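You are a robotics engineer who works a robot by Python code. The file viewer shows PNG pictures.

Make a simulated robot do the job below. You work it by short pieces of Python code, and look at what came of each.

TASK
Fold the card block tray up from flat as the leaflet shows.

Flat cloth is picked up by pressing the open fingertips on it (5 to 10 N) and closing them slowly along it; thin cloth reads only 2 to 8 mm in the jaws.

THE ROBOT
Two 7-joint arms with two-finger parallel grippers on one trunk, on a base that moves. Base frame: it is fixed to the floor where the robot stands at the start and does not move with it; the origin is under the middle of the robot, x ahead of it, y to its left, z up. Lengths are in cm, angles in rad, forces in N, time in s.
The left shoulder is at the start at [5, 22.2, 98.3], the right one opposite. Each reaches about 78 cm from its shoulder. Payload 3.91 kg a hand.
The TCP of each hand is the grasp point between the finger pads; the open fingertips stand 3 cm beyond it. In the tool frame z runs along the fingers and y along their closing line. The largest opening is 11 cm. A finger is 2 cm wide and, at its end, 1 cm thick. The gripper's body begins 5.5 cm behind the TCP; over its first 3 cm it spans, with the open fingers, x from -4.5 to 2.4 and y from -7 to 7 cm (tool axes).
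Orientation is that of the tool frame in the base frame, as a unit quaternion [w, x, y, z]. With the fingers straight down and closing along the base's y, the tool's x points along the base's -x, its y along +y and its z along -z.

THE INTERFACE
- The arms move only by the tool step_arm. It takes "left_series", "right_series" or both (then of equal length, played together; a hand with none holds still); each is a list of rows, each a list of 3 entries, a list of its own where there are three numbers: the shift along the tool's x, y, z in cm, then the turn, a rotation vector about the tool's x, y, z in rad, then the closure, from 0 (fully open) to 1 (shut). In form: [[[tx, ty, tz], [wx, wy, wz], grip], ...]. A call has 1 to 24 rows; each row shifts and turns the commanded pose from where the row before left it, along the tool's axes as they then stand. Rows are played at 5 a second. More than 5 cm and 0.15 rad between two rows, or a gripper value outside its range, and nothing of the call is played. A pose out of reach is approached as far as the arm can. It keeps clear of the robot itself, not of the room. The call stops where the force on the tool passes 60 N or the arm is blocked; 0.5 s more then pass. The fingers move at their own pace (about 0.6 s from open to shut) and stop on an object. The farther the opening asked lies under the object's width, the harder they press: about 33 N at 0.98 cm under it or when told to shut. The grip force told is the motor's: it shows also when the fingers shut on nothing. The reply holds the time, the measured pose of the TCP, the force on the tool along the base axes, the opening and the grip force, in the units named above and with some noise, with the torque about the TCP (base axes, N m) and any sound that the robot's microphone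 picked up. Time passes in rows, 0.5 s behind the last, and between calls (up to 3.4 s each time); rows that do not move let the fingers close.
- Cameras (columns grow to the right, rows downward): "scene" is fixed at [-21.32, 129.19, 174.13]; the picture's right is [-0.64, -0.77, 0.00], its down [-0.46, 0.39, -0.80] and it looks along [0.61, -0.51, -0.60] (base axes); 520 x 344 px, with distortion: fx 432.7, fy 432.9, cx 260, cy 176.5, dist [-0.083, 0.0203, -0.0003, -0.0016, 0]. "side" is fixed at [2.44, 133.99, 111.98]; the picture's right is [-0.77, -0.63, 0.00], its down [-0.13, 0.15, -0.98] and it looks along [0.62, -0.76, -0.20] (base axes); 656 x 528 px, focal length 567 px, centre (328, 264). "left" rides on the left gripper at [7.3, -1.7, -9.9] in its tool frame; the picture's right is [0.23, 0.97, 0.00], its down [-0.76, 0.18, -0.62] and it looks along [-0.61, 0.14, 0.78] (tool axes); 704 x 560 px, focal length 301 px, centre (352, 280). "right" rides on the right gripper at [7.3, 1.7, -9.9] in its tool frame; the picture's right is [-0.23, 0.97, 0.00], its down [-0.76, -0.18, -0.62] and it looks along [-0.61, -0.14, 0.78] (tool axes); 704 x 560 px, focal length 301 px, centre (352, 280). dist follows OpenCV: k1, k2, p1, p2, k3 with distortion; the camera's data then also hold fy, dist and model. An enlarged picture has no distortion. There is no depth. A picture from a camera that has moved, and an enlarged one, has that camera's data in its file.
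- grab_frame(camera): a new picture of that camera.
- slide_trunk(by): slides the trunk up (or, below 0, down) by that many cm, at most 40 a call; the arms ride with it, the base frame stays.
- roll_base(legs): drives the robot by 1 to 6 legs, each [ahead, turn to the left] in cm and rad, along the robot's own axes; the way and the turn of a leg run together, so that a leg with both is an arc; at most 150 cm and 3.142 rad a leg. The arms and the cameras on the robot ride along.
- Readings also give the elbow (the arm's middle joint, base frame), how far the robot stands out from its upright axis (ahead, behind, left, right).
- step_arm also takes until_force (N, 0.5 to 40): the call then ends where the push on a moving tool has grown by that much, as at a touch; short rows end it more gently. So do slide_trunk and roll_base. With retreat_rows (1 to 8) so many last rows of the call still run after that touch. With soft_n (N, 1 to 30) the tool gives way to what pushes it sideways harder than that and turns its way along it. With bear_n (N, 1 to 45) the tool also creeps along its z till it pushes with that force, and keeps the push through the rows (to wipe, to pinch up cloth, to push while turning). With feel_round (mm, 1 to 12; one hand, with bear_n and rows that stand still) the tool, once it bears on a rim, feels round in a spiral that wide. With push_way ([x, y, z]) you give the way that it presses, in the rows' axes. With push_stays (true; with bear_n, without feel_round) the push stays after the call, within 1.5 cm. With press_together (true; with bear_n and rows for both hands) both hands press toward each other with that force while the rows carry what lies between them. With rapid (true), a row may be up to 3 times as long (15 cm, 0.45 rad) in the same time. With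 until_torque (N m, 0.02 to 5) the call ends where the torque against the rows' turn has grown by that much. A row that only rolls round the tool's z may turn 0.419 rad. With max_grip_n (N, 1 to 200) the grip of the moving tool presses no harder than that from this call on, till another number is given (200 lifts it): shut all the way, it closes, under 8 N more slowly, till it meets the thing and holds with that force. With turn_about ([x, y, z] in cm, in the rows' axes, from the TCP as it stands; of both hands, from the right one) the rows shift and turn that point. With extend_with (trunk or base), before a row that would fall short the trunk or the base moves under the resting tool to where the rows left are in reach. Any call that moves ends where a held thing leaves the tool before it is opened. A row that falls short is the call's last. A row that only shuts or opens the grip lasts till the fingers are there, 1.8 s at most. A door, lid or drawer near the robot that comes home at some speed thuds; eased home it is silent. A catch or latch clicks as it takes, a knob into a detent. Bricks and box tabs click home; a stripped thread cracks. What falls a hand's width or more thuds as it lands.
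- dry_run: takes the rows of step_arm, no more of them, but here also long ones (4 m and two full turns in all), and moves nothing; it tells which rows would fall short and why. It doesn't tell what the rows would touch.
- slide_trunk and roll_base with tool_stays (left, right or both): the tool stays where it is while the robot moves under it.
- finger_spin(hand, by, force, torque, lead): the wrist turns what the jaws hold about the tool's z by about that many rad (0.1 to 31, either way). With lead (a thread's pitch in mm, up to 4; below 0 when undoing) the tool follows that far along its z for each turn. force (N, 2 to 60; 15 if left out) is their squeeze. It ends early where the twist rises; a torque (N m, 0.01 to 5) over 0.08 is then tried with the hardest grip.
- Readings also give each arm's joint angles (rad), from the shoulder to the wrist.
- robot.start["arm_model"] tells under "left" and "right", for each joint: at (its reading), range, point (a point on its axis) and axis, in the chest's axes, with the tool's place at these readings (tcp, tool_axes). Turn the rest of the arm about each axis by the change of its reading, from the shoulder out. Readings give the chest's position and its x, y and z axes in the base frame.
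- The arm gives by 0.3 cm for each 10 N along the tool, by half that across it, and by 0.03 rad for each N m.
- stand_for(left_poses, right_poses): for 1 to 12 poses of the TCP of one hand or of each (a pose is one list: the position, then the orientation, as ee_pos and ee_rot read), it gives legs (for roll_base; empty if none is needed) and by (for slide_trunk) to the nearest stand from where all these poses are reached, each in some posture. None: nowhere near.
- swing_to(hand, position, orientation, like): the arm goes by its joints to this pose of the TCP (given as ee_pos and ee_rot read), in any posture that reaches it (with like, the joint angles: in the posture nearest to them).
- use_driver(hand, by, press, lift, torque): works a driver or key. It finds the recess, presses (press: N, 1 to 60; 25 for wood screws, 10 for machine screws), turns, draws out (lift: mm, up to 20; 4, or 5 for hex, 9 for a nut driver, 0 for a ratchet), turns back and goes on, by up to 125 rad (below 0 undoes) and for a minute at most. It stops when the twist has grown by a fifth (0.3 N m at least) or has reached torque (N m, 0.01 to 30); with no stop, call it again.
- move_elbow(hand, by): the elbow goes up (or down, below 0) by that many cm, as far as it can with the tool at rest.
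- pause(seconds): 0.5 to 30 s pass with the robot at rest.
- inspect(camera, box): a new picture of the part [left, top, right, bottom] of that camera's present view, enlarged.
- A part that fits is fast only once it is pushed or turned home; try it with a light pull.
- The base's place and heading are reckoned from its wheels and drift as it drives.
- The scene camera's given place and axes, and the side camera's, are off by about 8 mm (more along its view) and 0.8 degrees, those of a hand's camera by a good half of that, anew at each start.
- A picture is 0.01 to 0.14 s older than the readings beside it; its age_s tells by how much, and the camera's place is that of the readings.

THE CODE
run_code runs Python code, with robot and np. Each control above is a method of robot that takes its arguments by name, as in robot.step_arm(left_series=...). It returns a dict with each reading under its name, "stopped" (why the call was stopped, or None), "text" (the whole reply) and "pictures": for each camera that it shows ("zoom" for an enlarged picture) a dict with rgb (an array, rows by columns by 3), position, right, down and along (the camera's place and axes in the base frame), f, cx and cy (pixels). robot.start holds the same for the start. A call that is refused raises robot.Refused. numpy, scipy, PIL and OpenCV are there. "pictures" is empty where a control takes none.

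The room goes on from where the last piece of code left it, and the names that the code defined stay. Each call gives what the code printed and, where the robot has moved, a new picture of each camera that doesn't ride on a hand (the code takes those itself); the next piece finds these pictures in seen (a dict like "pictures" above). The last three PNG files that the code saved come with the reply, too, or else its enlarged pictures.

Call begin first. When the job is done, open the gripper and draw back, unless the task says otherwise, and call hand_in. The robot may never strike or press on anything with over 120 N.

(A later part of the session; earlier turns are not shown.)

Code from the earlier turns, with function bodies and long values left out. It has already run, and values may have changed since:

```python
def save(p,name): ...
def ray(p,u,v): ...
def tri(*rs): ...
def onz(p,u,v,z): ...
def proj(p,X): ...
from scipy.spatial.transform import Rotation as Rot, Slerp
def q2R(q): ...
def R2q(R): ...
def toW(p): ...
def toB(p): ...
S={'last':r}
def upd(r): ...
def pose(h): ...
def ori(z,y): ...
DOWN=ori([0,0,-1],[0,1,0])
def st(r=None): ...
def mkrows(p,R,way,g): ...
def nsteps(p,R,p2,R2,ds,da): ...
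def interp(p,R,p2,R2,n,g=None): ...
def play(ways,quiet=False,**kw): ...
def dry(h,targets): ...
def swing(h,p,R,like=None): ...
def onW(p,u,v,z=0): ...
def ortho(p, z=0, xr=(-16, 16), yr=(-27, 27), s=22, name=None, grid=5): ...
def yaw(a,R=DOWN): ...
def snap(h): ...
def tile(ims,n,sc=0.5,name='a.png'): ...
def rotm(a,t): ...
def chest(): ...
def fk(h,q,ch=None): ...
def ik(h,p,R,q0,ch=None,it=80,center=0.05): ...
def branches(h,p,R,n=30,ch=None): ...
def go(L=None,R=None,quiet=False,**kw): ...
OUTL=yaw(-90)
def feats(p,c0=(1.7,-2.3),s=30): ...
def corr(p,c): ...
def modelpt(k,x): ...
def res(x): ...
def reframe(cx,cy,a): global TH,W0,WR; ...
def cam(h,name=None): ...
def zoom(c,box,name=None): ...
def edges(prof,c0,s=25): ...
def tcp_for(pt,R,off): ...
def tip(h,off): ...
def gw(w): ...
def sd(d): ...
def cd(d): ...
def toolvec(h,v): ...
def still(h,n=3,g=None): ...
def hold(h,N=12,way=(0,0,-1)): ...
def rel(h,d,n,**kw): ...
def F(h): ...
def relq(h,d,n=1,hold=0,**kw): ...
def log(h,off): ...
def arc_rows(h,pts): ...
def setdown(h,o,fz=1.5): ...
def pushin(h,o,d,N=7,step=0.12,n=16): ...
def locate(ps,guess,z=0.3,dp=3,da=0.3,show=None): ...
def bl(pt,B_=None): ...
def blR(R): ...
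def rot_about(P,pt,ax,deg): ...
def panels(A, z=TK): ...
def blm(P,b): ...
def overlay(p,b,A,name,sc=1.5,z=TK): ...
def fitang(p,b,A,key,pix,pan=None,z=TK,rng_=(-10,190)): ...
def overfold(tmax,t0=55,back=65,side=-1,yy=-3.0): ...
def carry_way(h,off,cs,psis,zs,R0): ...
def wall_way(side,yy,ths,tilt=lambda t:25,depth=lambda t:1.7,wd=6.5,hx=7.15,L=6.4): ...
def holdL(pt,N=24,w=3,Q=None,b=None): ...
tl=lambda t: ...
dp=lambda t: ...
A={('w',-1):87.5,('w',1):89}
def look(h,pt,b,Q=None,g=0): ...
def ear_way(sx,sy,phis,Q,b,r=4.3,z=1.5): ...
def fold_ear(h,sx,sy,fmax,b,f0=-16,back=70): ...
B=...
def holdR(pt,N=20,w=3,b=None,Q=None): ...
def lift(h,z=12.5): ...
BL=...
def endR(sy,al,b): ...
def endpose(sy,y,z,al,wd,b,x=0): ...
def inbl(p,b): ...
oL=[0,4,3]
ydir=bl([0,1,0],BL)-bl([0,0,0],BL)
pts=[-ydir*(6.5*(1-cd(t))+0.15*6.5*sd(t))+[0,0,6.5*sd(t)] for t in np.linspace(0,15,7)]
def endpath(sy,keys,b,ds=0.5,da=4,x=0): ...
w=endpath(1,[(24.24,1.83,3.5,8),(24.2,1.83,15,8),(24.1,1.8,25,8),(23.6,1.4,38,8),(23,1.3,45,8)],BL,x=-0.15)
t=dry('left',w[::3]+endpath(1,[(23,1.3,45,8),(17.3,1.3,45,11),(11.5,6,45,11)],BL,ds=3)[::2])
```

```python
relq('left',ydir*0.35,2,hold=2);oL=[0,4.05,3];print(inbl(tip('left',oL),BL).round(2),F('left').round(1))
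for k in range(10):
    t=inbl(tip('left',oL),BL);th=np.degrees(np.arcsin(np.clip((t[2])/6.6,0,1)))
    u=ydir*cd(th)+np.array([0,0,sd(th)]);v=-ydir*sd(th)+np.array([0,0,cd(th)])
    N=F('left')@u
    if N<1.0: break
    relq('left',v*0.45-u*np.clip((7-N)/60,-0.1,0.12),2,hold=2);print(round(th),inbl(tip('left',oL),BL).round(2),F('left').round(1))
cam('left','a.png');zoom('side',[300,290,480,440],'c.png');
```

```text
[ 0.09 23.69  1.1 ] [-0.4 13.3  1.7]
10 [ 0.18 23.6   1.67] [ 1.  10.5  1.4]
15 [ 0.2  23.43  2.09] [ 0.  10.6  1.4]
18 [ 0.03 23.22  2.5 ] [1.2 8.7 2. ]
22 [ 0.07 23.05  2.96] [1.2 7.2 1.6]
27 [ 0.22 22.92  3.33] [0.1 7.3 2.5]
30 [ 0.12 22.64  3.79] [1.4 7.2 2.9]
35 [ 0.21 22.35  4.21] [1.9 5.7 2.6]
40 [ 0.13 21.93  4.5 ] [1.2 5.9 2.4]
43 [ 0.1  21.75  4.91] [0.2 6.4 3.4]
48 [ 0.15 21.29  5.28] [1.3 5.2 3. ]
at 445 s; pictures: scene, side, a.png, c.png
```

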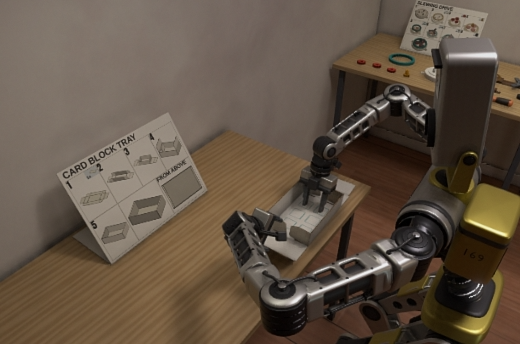

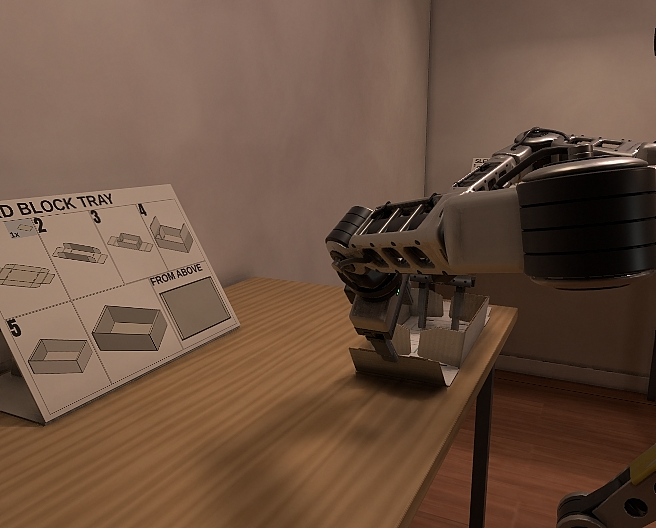

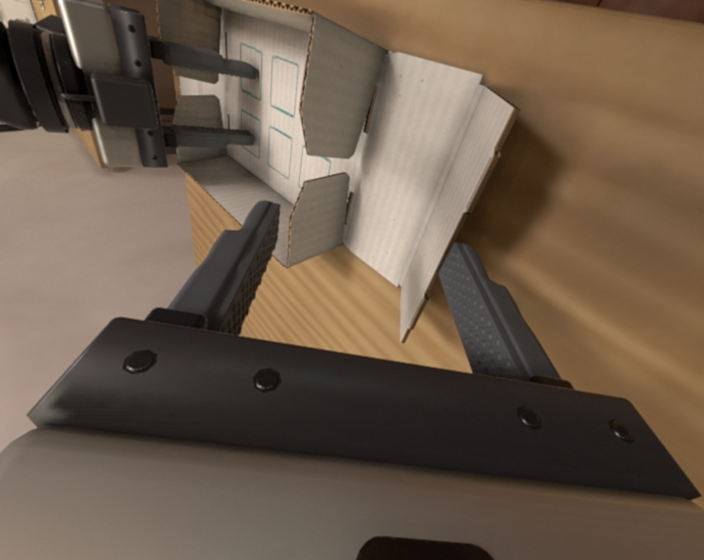

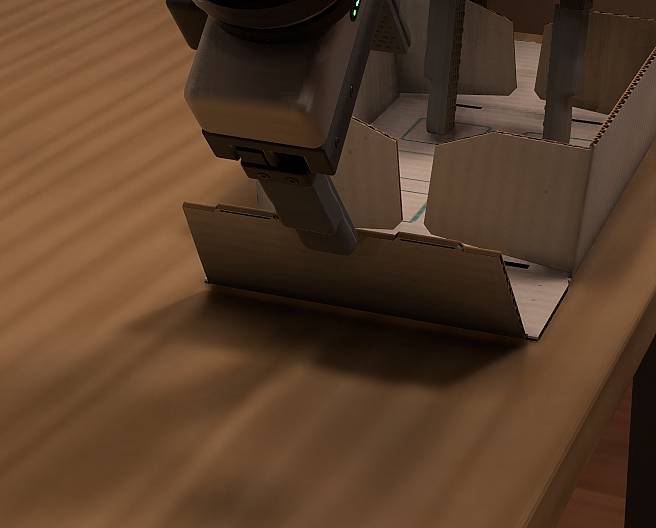

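```python
w=endpath(1,[(21.29,5.28,45,8.1),(22.6,4.3,45,8.1),(23.8,3.0,45,8.1),(25.0,2.2,45,8.1),(26.5,1.8,45,8.1)],BL,ds=0.4,x=0.15)
play({'left':w+[w[-1]]*3},until_force=15,quiet=True);print(inbl(tip('left',oL),BL).round(2),F('left').round(1))
pl=cam('left');BL=locate(pl,BL,dp=1.2,da=0.08);overlay(pl,BL,{**A,('f',1):15},'a.png',sc=1.2);zoom('side',[300,290,480,440],'c.png');
```

```text
[-0.21 26.26  1.58] [-0.1 -0.2 -0. ]
blank at [-16.227  -0.255   0.033] score 0.014
at 449 s; pictures: scene, side, a.png, c.png
```

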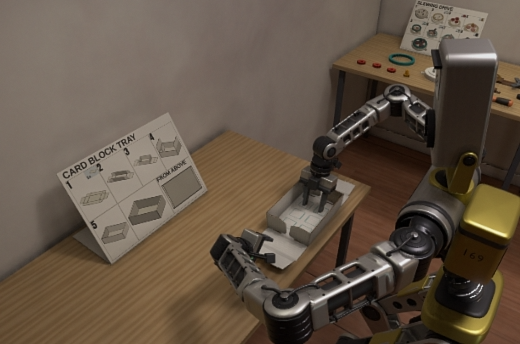

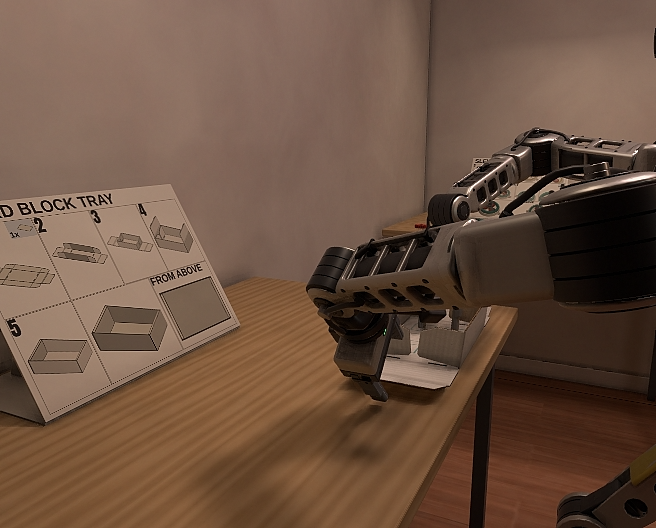

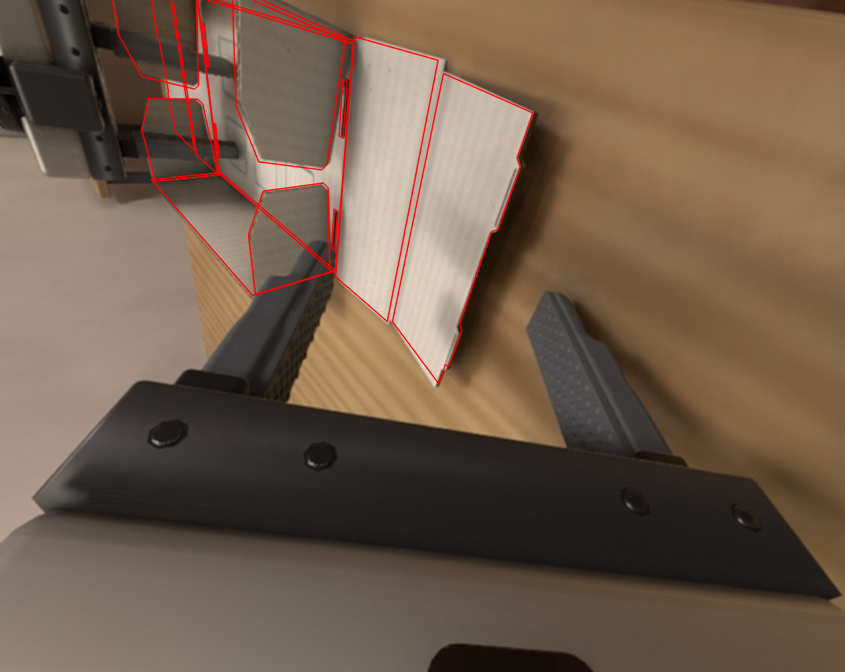

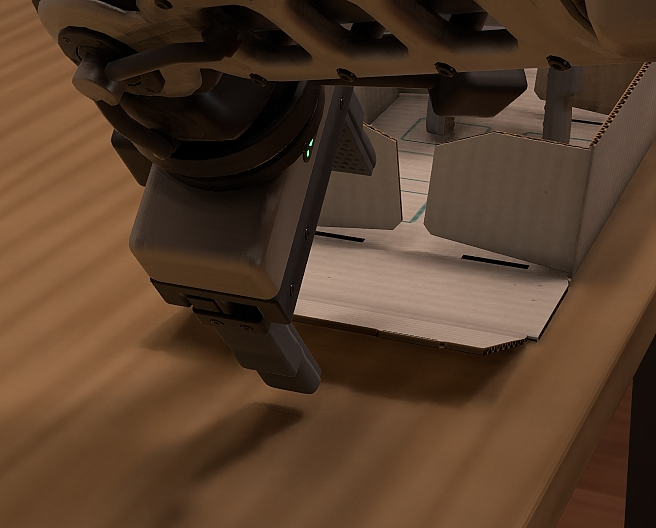

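```python
t=inbl(tip('left',oL),BL);print(t)
go(L=endpose(1,26,1.05,50,8.1,BL),ds=0.5,hold=2,quiet=True);print(inbl(tip('left',oL),BL).round(2))
w=endpath(1,[(26,1.05,50,8.1),(23.3,1.05,50,8.1),(20,1.1,50,11),(18.5,1.4,50,11)],BL,ds=0.45)
play({'left':w+[w[-1]]*3},until_force=8,quiet=True);oL=[0,5.5,3];print(inbl(tip('left',oL),BL).round(2),F('left').round(1),S['last']['stopped'])
pl=cam('left');overlay(pl,BL,{**A,('f',1):25,('n',1):15},'a.png',sc=1.2);zoom('side',[300,290,480,440],'c.png');
```

```text
[-0.15870107 27.12912316  1.5780058 ]
[ 0.1  25.83  0.89]
[ 0.06 19.42  1.54] [-0.7  0.6 -0.1] stopped in row 18 (left hand): the force on the tool changed by as much as was asked; the commanded pose now lies on the row's line, as far along as the tool got
at 454 s; pictures: scene, side, a.png, c.png
```

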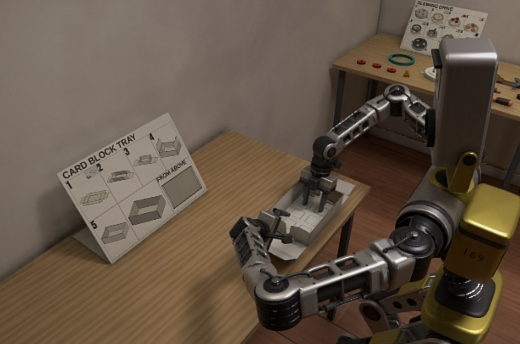

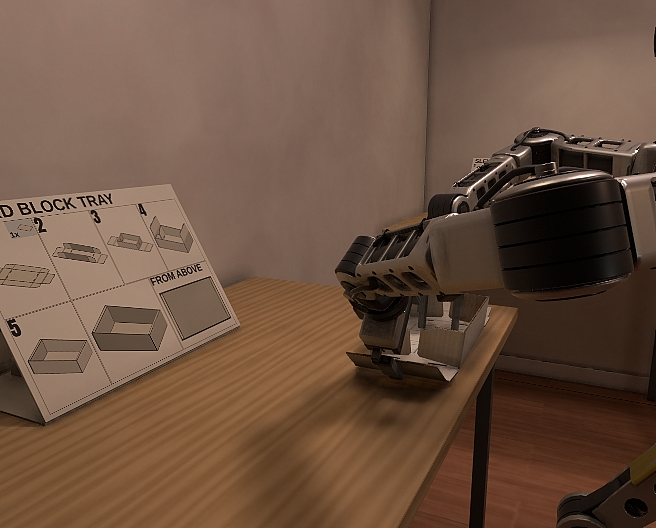

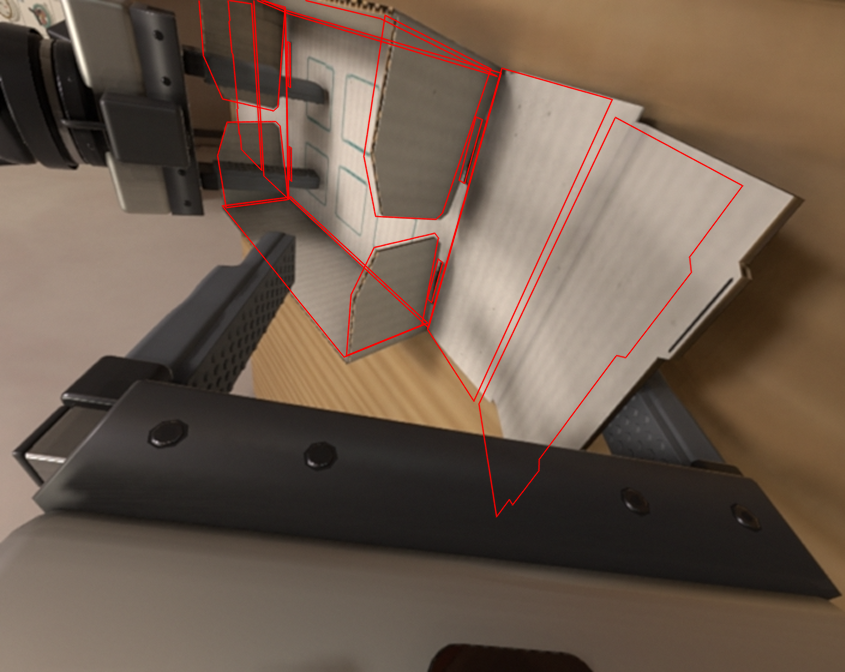

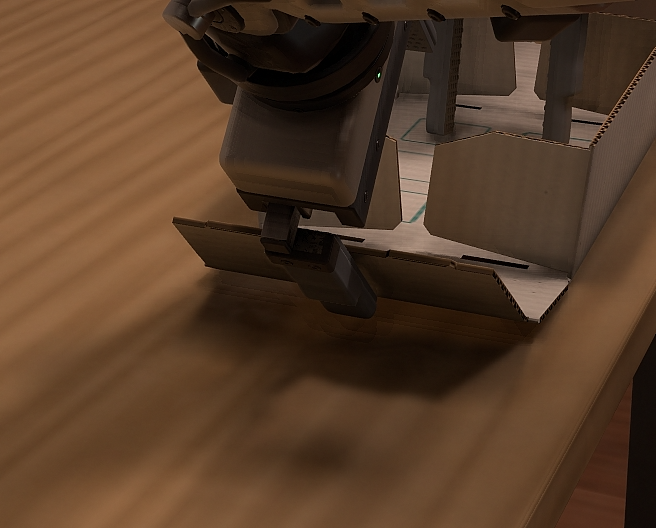

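```python
def arcpt(t,r=5.9): return (11.3+r*cd(t)+0.15*sd(t),0.15+r*sd(t)-0.15*cd(t))
keys=[(19.4,1.55,50,11),(18.2,1.6,50,11)]+[(*arcpt(t),50,11) for t in range(17,52,4)]
w=endpath(1,keys,BL,ds=0.5)
play({'left':w+[w[-1]]*3},until_force=9,quiet=True);print(inbl(tip('left',oL),BL).round(2),F('left').round(1),S['last']['stopped'])
pl=cam('left');overlay(pl,BL,{**A,('f',1):12,('n',1):49},'a.png',sc=1.2);zoom('side',[300,260,480,420],'c.png');
```

```text
[-0.15 15.33  4.36] [ 0.6  1.7 -1.1] None
at 458 s; pictures: scene, side, a.png, c.png
```

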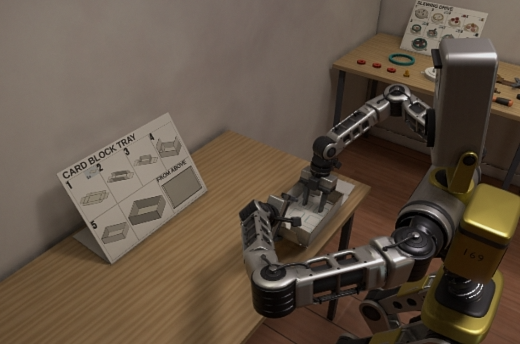

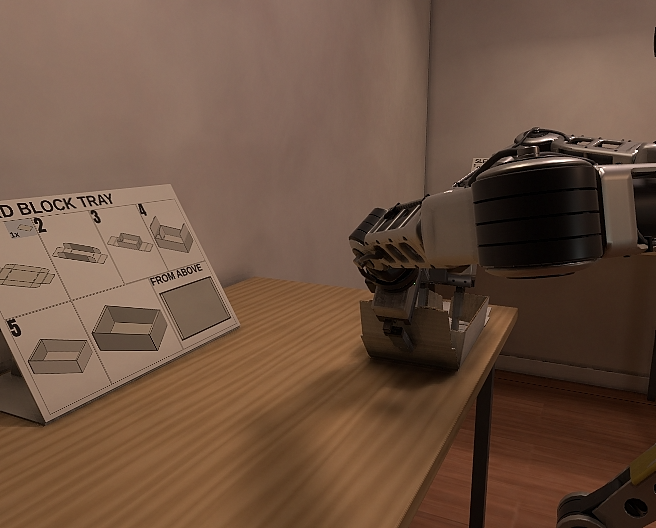

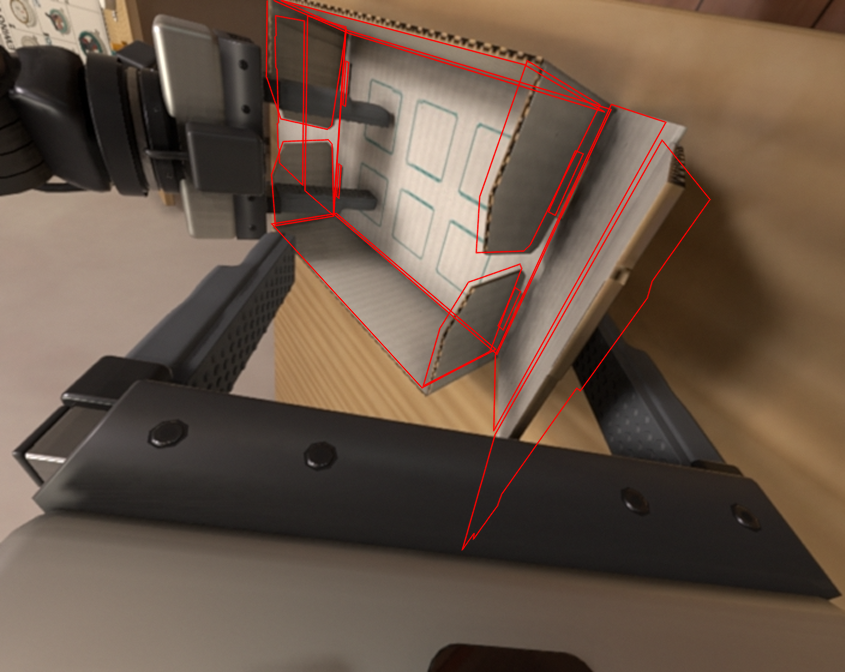

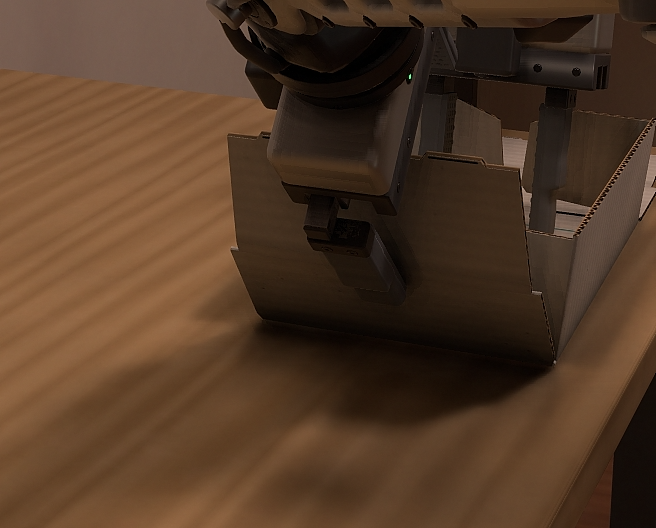

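```python
keys=[(*arcpt(t),50,11) for t in (48,54,60,66,72,78,82,86,89,92)]
w=endpath(1,keys,BL,ds=0.4)
play({'left':w+[w[-1]]*3},until_force=8,quiet=True);print(inbl(tip('left',oL),BL).round(2),F('left').round(1),S['last']['stopped'])
pl=cam('left');BL2=locate(pl,BL,dp=0.8,da=0.05);overlay(pl,BL,{**A,('f',1):22,('n',1):89},'a.png',sc=1.2);zoom('side',[330,250,510,410],'c.png');cam('right','b.png');
```

```text
[ 0.07 11.53  6.08] [-1.3  6.9  1.5] None
blank at [-1.5936e+01 -1.0200e-01  1.2000e-02] score 0.013
at 462 s; pictures: scene, side, a.png, c.png, b.png
```

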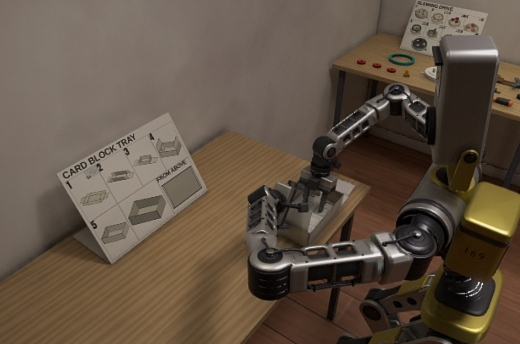

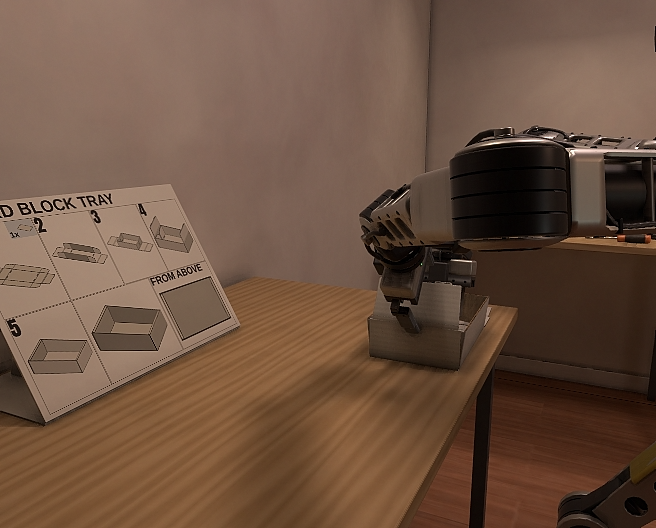

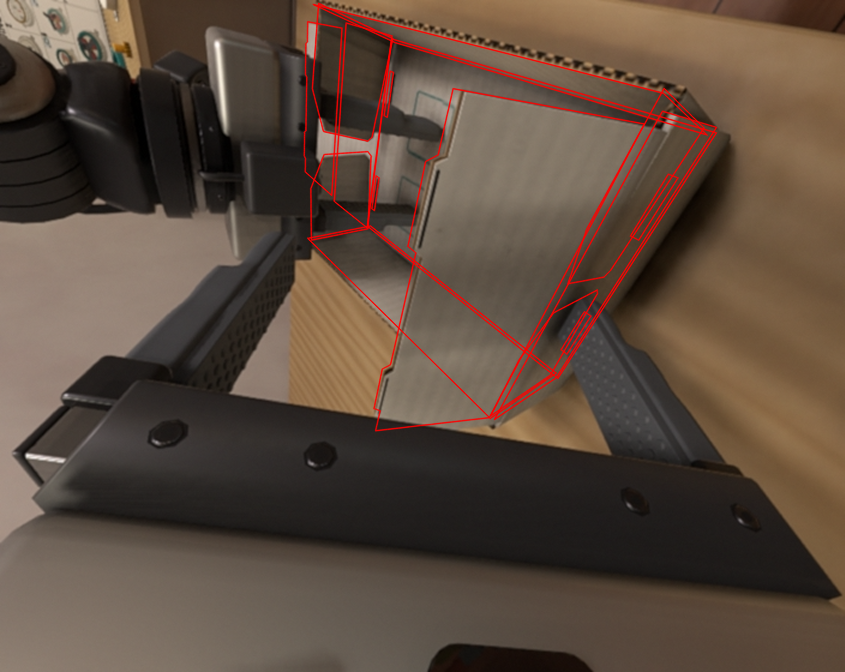

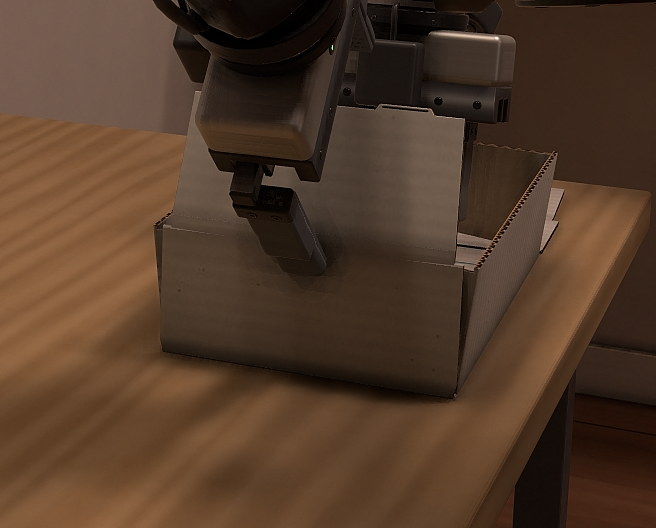

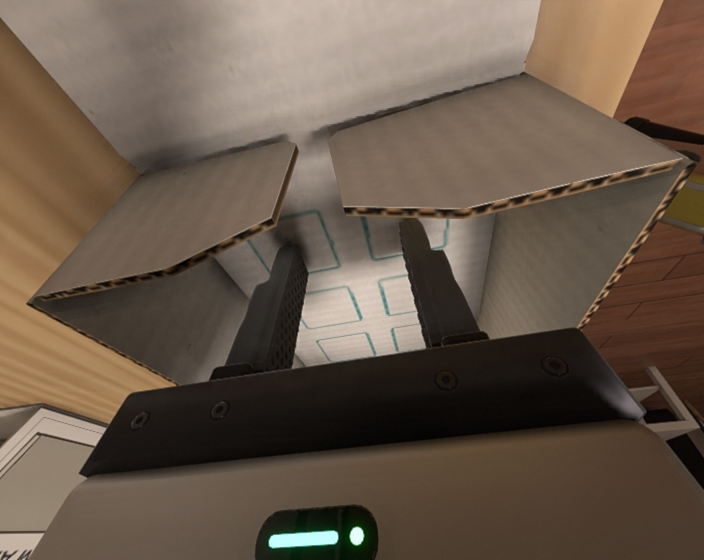

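```python
keys=[(11.53,6.08,50,11)]+[(*arcpt(t),50,11) for t in (84,74,64,54,44,36)]+[(19,4,50,11)]
w=endpath(1,keys,BL,ds=0.7)
play({'left':w+[w[-1]]*2},quiet=True);print(F('left').round(1))
pl=cam('left');overlay(pl,BL,{**A,('f',1):22,('n',1):50},'a.png',sc=1.2)
go(L=endpose(1,24,8,50,11,BL),ds=1.5,quiet=True)
go(L=endpose(1,24,18,20,11,BL),ds=1.5,quiet=True)
lift('right',15)
pr=look('right',[0,-10,16],B);B=locate(pr,B,dp=1.5,da=0.1);overlay(pr,B,{**A,('f',1):22,('n',1):50},'b.png',sc=1.2)
zoom('side',[320,250,520,410],'c.png');
```

```text
[0.  0.  0.1]
blank at [-16.16    0.037   0.022] score 0.069
at 472 s; pictures: scene, side, a.png, b.png, c.png
```

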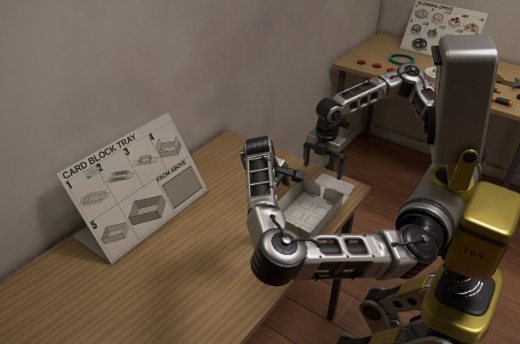

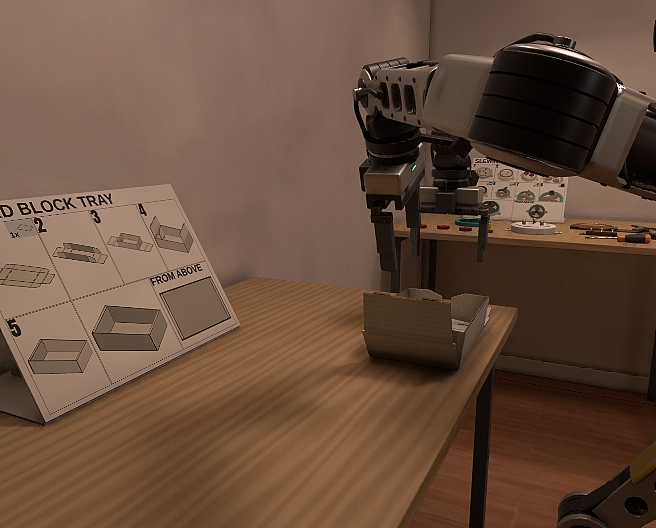

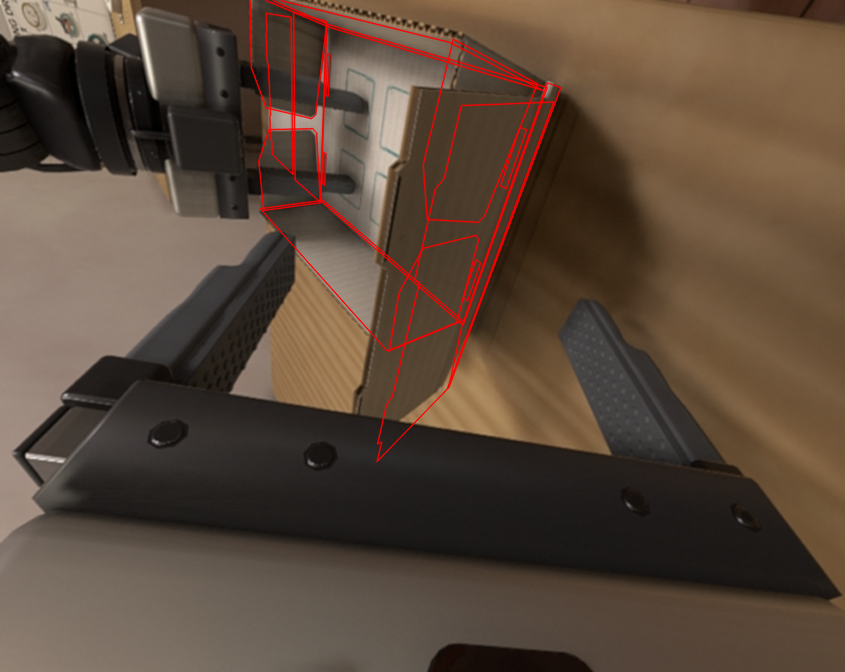

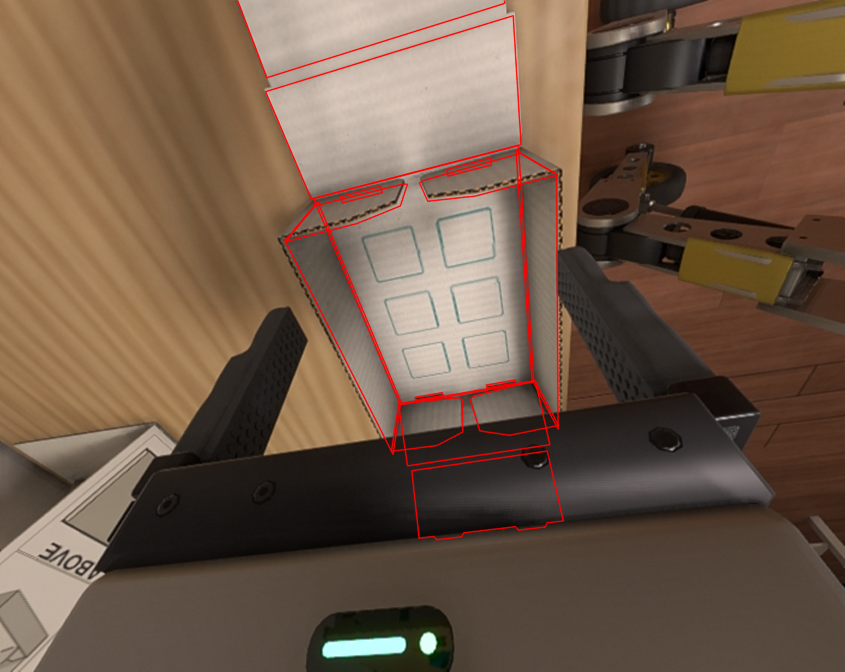

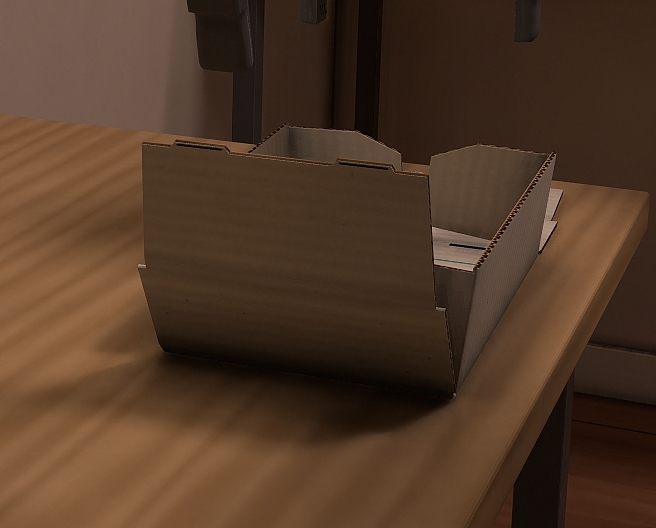

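```python
A[('n',1)]=53;A[('f',1)]=24
go(R=(bl([0,-22,16],B),blR(DOWN),gw(8)),da=0.14,quiet=True)
pl=look('left',[0,6,19],B,g=gw(5));BL=locate(pl,B,dp=1,da=0.08)
holdL([0,2.5],N=22,w=5,Q=Rot.from_euler('z',BL[2])*OUTL)
go(R=endpose(-1,25.4,10,3.5,8,B),hold=2,quiet=True)
go(R=endpose(-1,25.4,0.6,3.5,8,B),ds=1.2,hold=2,quiet=True)
oR=[0,-4,3];ydir=bl([0,-1,0],B)-bl([0,0,0],B)
setdown('right',oR,1.2)
for k in range(16):
    relq('right',-ydir*0.12+[0,0,0.03*(F('right')[2]>2.5)-0.04*(F('right')[2]<0.5)],1,hold=2);print(inbl(tip('right',oR),B).round(2),F('right').round(1))
    if F('right')@ydir>4.0+0.9*F('right')[2]: break
cam('right','a.png');zoom('side',[330,240,530,400],'c.png');
```

```text
blank at [-16.319   0.112   0.023] score 0.058
hold [-1.2  3.9 17.3]
[-1.551e+01 -2.525e+01 -2.000e-02] F [ 0.8 -0.4  2.2] other [-1.3  4.  21.6] 
[ 8.000e-02 -2.529e+01 -2.000e-02] [ 0.6 -0.9  2.7]
[ -0.03 -25.35   0.05] [-0.6 -3.   3.3]
[  0.09 -25.09   0.1 ] [-0.6 -1.3  1.5]
[-1.000e-02 -2.496e+01  1.000e-01] [ 0.  -0.9  1.6]
[ -0.12 -24.87   0.  ] [ 0.2 -1.2  1.6]
[-1.100e-01 -2.485e+01 -1.000e-02] [ 0.1 -1.6  2.7]
[-3.000e-02 -2.456e+01  1.000e-02] [ 0.1 -1.1  0.6]
[  0.05 -24.49   0.17] [ 0.1 -0.5  0.7]
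[  0.05 -24.48   0.17] [-0.6 -1.4  2.4]
[ -0.04 -24.33   0.14] [-0.5 -3.2  1.4]
[ -0.03 -24.3    0.13] [-0.2 -6.5  3.6]
[ 1.000e-02 -2.436e+01  3.000e-02] [-0.4 -8.1  1.8]
at 502 s; pictures: scene, side, a.png, c.png
```

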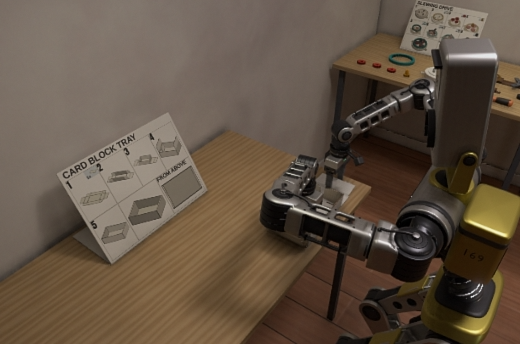

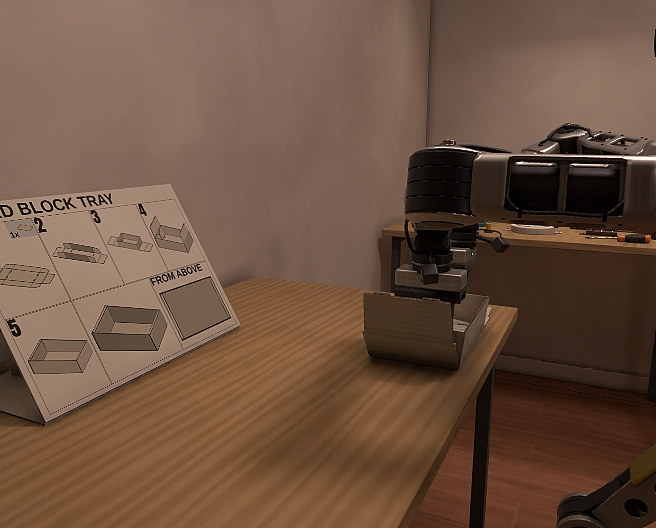

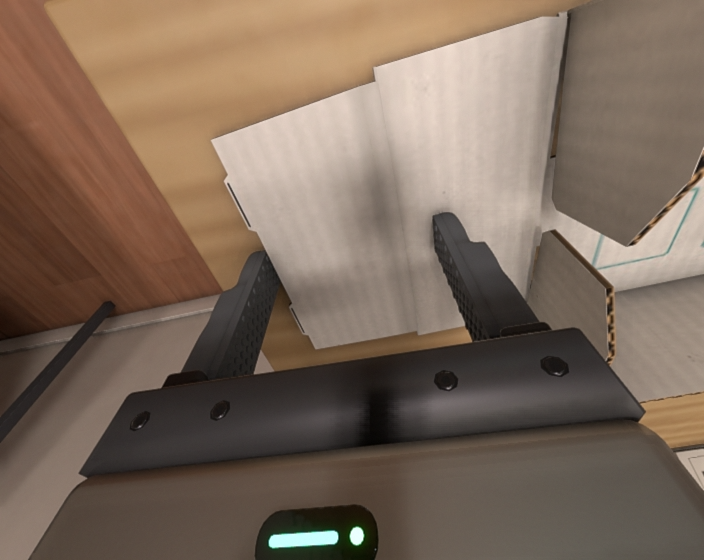

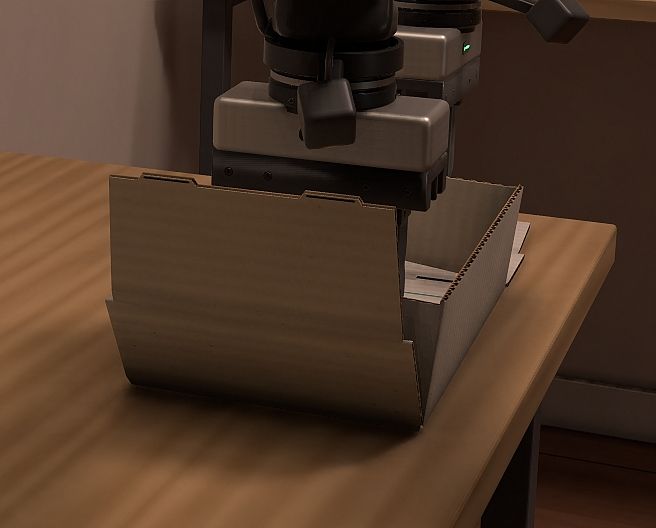

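```python
pts=[-ydir*(6.5*(1-cd(t))+0.1*6.5*sd(t))+[0,0,6.5*sd(t)] for t in np.linspace(0,15,7)]
upd(robot.step_arm(right_series=arc_rows('right',pts)));print(inbl(tip('right',oR),B).round(2),F('right').round(1))
for k in range(9):
    t=inbl(tip('right',oR),B);th=np.degrees(np.arcsin(np.clip((t[2])/6.6,0,1)))
    u=ydir*cd(th)+np.array([0,0,sd(th)]);v=-ydir*sd(th)+np.array([0,0,cd(th)])
    N=F('right')@u
    if N<1.0 or th>47: break
    relq('right',v*0.5-u*np.clip((6-N)/60,-0.1,0.12),2,hold=2);print(round(th),inbl(tip('right',oR),B).round(2),F('right').round(1))
cam('right','a.png');
```

```text
[  0.03 -24.12   1.8 ] [  1.9 -10.6   1.6]
16 [-2.000e-02 -2.395e+01  2.270e+00] [  1.3 -10.    1.9]
20 [ -0.11 -23.81   2.78] [ 1.4 -8.6  1.8]
25 [ -0.06 -23.53   3.1 ] [ 1.2 -7.6  2.1]
28 [ -0.08 -23.26   3.81] [-0.  -6.7  2.5]
35 [  0.03 -22.97   4.04] [-0.7 -5.4  2.1]
38 [ -0.03 -22.64   4.45] [ 0.4 -4.4  1.9]
42 [  0.06 -22.3    4.8 ] [ 0.3 -4.3  1.4]
47 [ -0.08 -21.8    5.15] [ 1.4 -3.2  2.2]
at 511 s; pictures: scene, side, a.png
```

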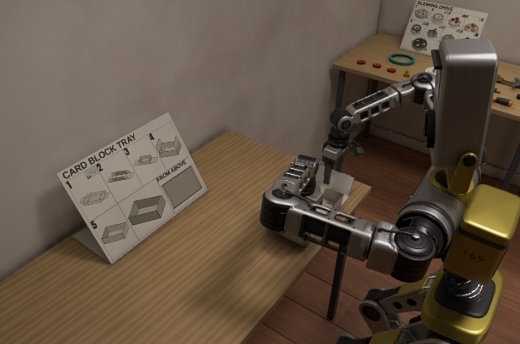

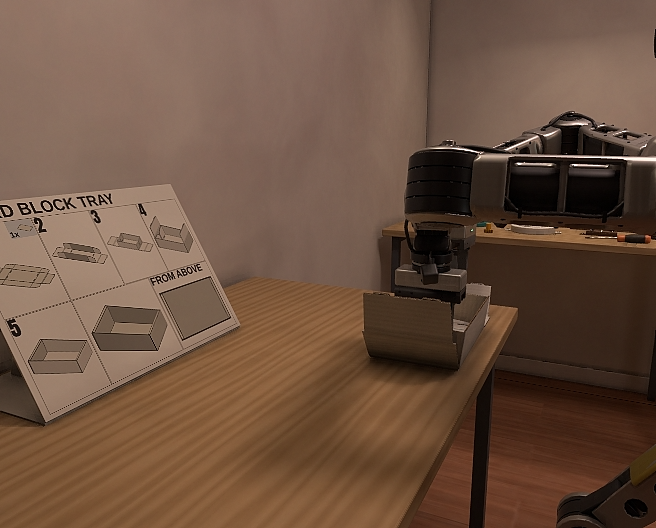

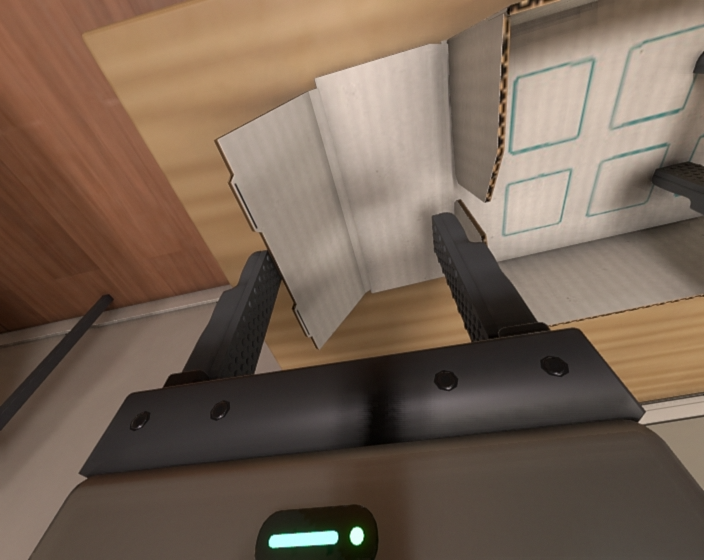

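```python
w=endpath(-1,[(21.8,5.15,3.5,8),(21.3,5.45,3.5,8),(21.3,5.45,12,8),(22.9,4.4,20,8),(24.2,3.1,30,8),(25.3,2.4,40,8),(26.5,2.0,50,8)],B,ds=0.4)
t=dry('right',w[::4]+endpath(-1,[(26.5,1.1,50,8),(17.3,1.5,50,11),(11.5,6,50,11)],B,ds=3)[::2]);print(t)
if t.startswith('every'):
    play({'right':w+[w[-1]]*3},until_force=12,quiet=True);print(inbl(tip('right',oR),B).round(2),F('right').round(1),S['last']['stopped'])
pr=cam('right');B2=locate(pr,B,dp=1.0,da=0.06);overlay(pr,B2,{**A,('f',-1):15},'a.png',sc=1.2);
```

```text
every row is in reach
[ -0.08 -26.36   1.79] [0.2 0.2 0.2] None
blank at [-1.6145e+01  1.8700e-01  6.0000e-03] score 0.013
at 517 s; pictures: scene, side, a.png
```

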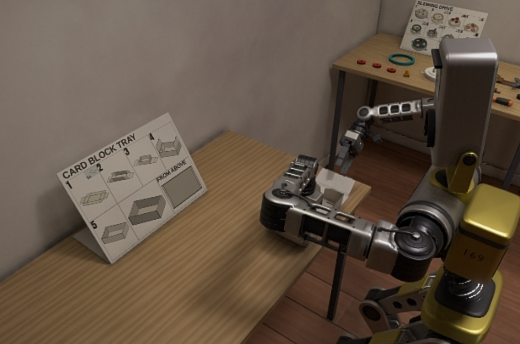

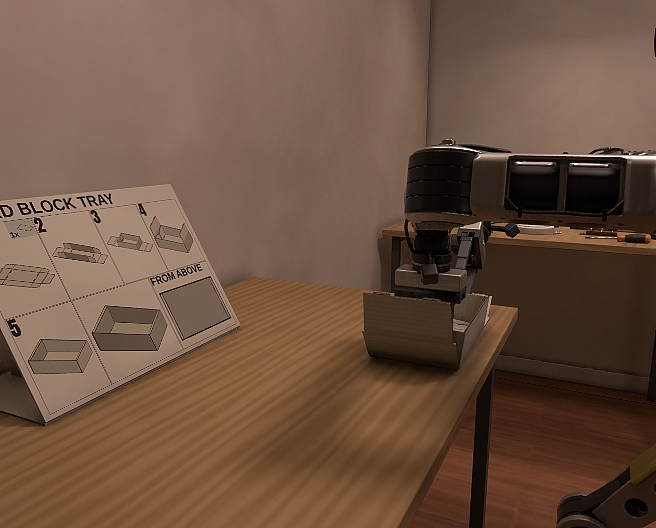

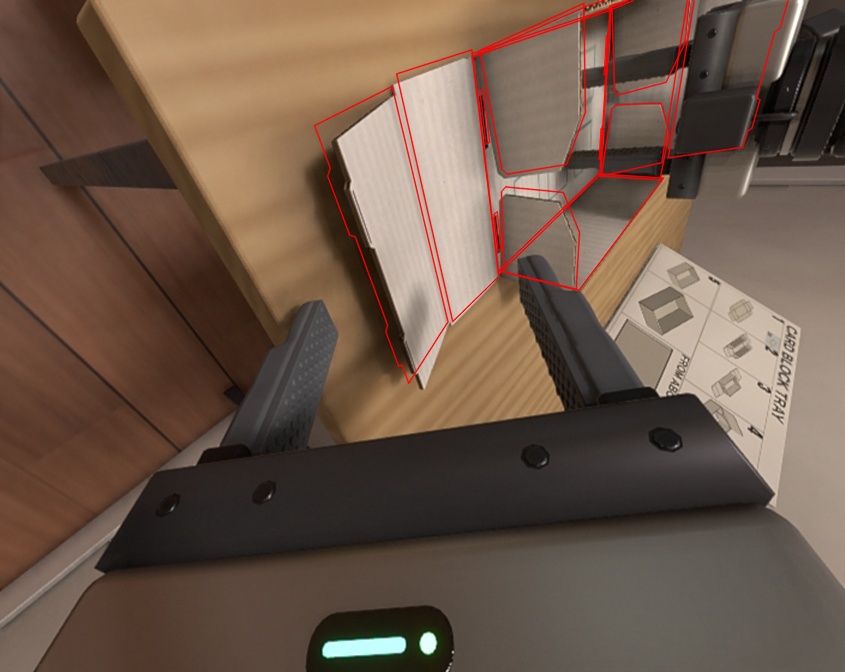

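```python
B=np.array([-16.16,0.25,0.022])
go(R=endpose(-1,26,1.35,50,8,B),ds=0.5,hold=2,quiet=True)
keys=[(26,1.35,50,8),(23.3,1.35,50,8),(20,1.5,50,10),(18.2,1.6,50,10)]+[(*arcpt(t),50,10) for t in range(17,52,4)]
w=endpath(-1,keys,B,ds=0.5);oR=[0,-5,3]
play({'right':w+[w[-1]]*2},until_force=9,quiet=True);print(inbl(tip('right',oR),B).round(2),F('right').round(1),S['last']['stopped'])
pr=cam('right');overlay(pr,B,{**A,('f',-1):24,('n',-1):46},'a.png',sc=1.2)
if not S['last']['stopped']:
    keys=[(*arcpt(t),50,10) for t in (49,54,60,66,72,78,82,86,89,92)]
    w=endpath(-1,keys,B,ds=0.4)
    play({'right':w+[w[-1]]*3},until_force=7,quiet=True);print(inbl(tip('right',oR),B).round(2),F('right').round(1),S['last']['stopped'])
    pr=cam('right');overlay(pr,B,{**A,('f',-1):24,('n',-1):89},'b.png',sc=1.2)
zoom('side',[330,240,530,400],'c.png');
```

```text
[  0.11 -15.43   4.51] [-1.4 -2.  -1.6] None
[ -0.16 -11.59   6.06] [-0.4 -6.9 -1. ] None
at 529 s; pictures: scene, side, a.png, b.png, c.png
```

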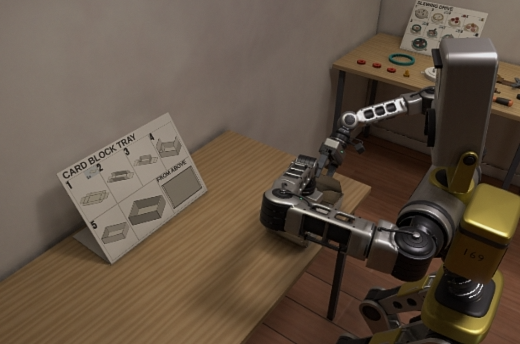

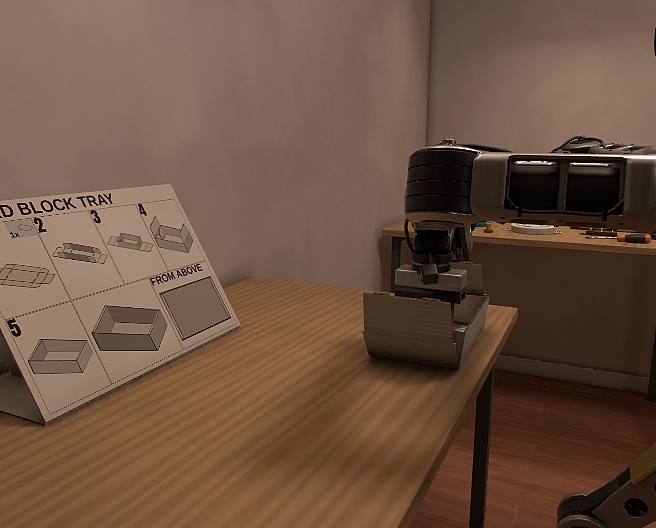

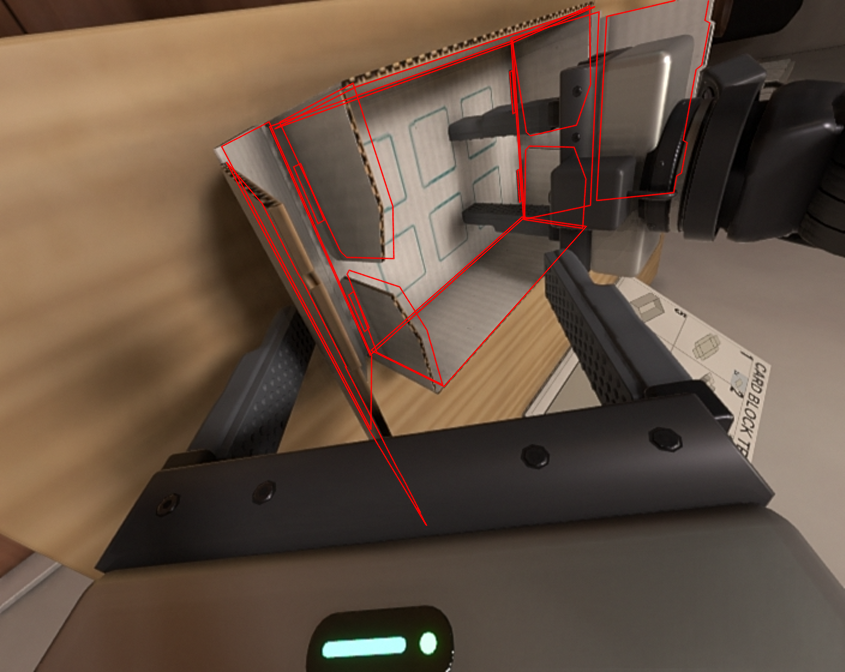

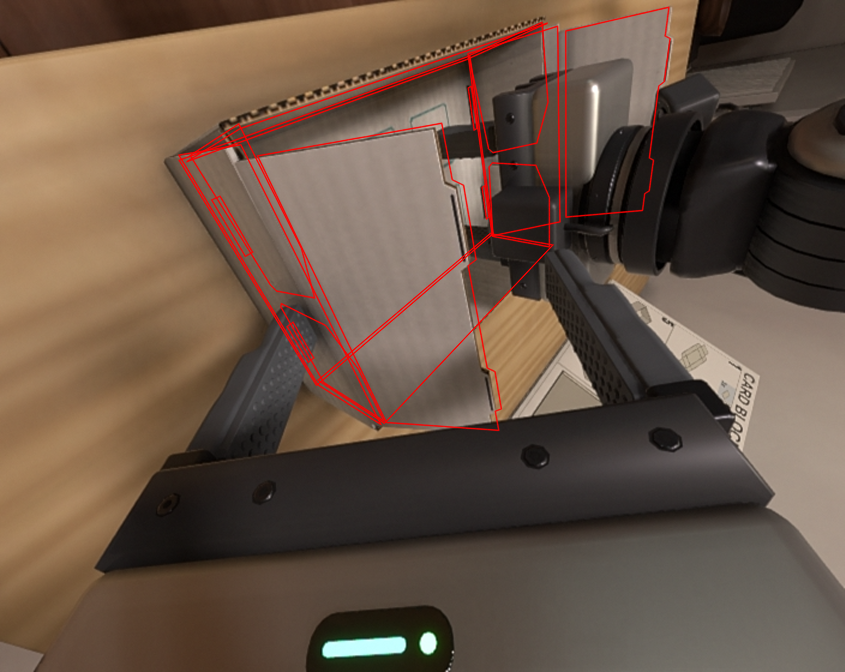

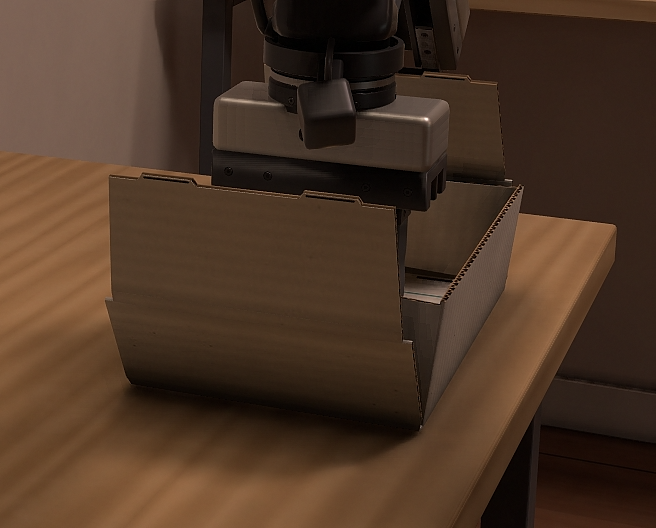

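```python
keys=[(11.59,6.06,50,10)]+[(*arcpt(t),50,10) for t in (84,74,64,54,44,36)]+[(19,4,50,10),(24,8,50,10)]
w=endpath(-1,keys,B,ds=0.7)
play({'right':w},quiet=True)
lift('left',9)
pl=cam('left');BL=locate(pl,BL,dp=1.0,da=0.06);overlay(pl,BL,A,'a.png',sc=1.2)
holdL([0,4.6],N=22,w=6,Q=Rot.from_euler('z',BL[2])*OUTL)
go(R=endpose(-1,24,17,20,10,B),ds=2,quiet=True)
pr=look('right',[-1,-10,19],B,Q=DOWN,g=0);B=locate(pr,B,dp=1.0,da=0.06);A[('n',-1)]=53;A[('f',-1)]=24
overlay(pr,B,A,'b.png',sc=1.2);zoom('side',[330,240,530,400],'c.png');
```

```text
blank at [-1.6236e+01 -1.4000e-02  2.1000e-02] score 0.077
hold [-2.6  3.  16. ]
blank at [-16.13    0.079   0.021] score 0.075
at 545 s; pictures: scene, side, a.png, b.png, c.png
```

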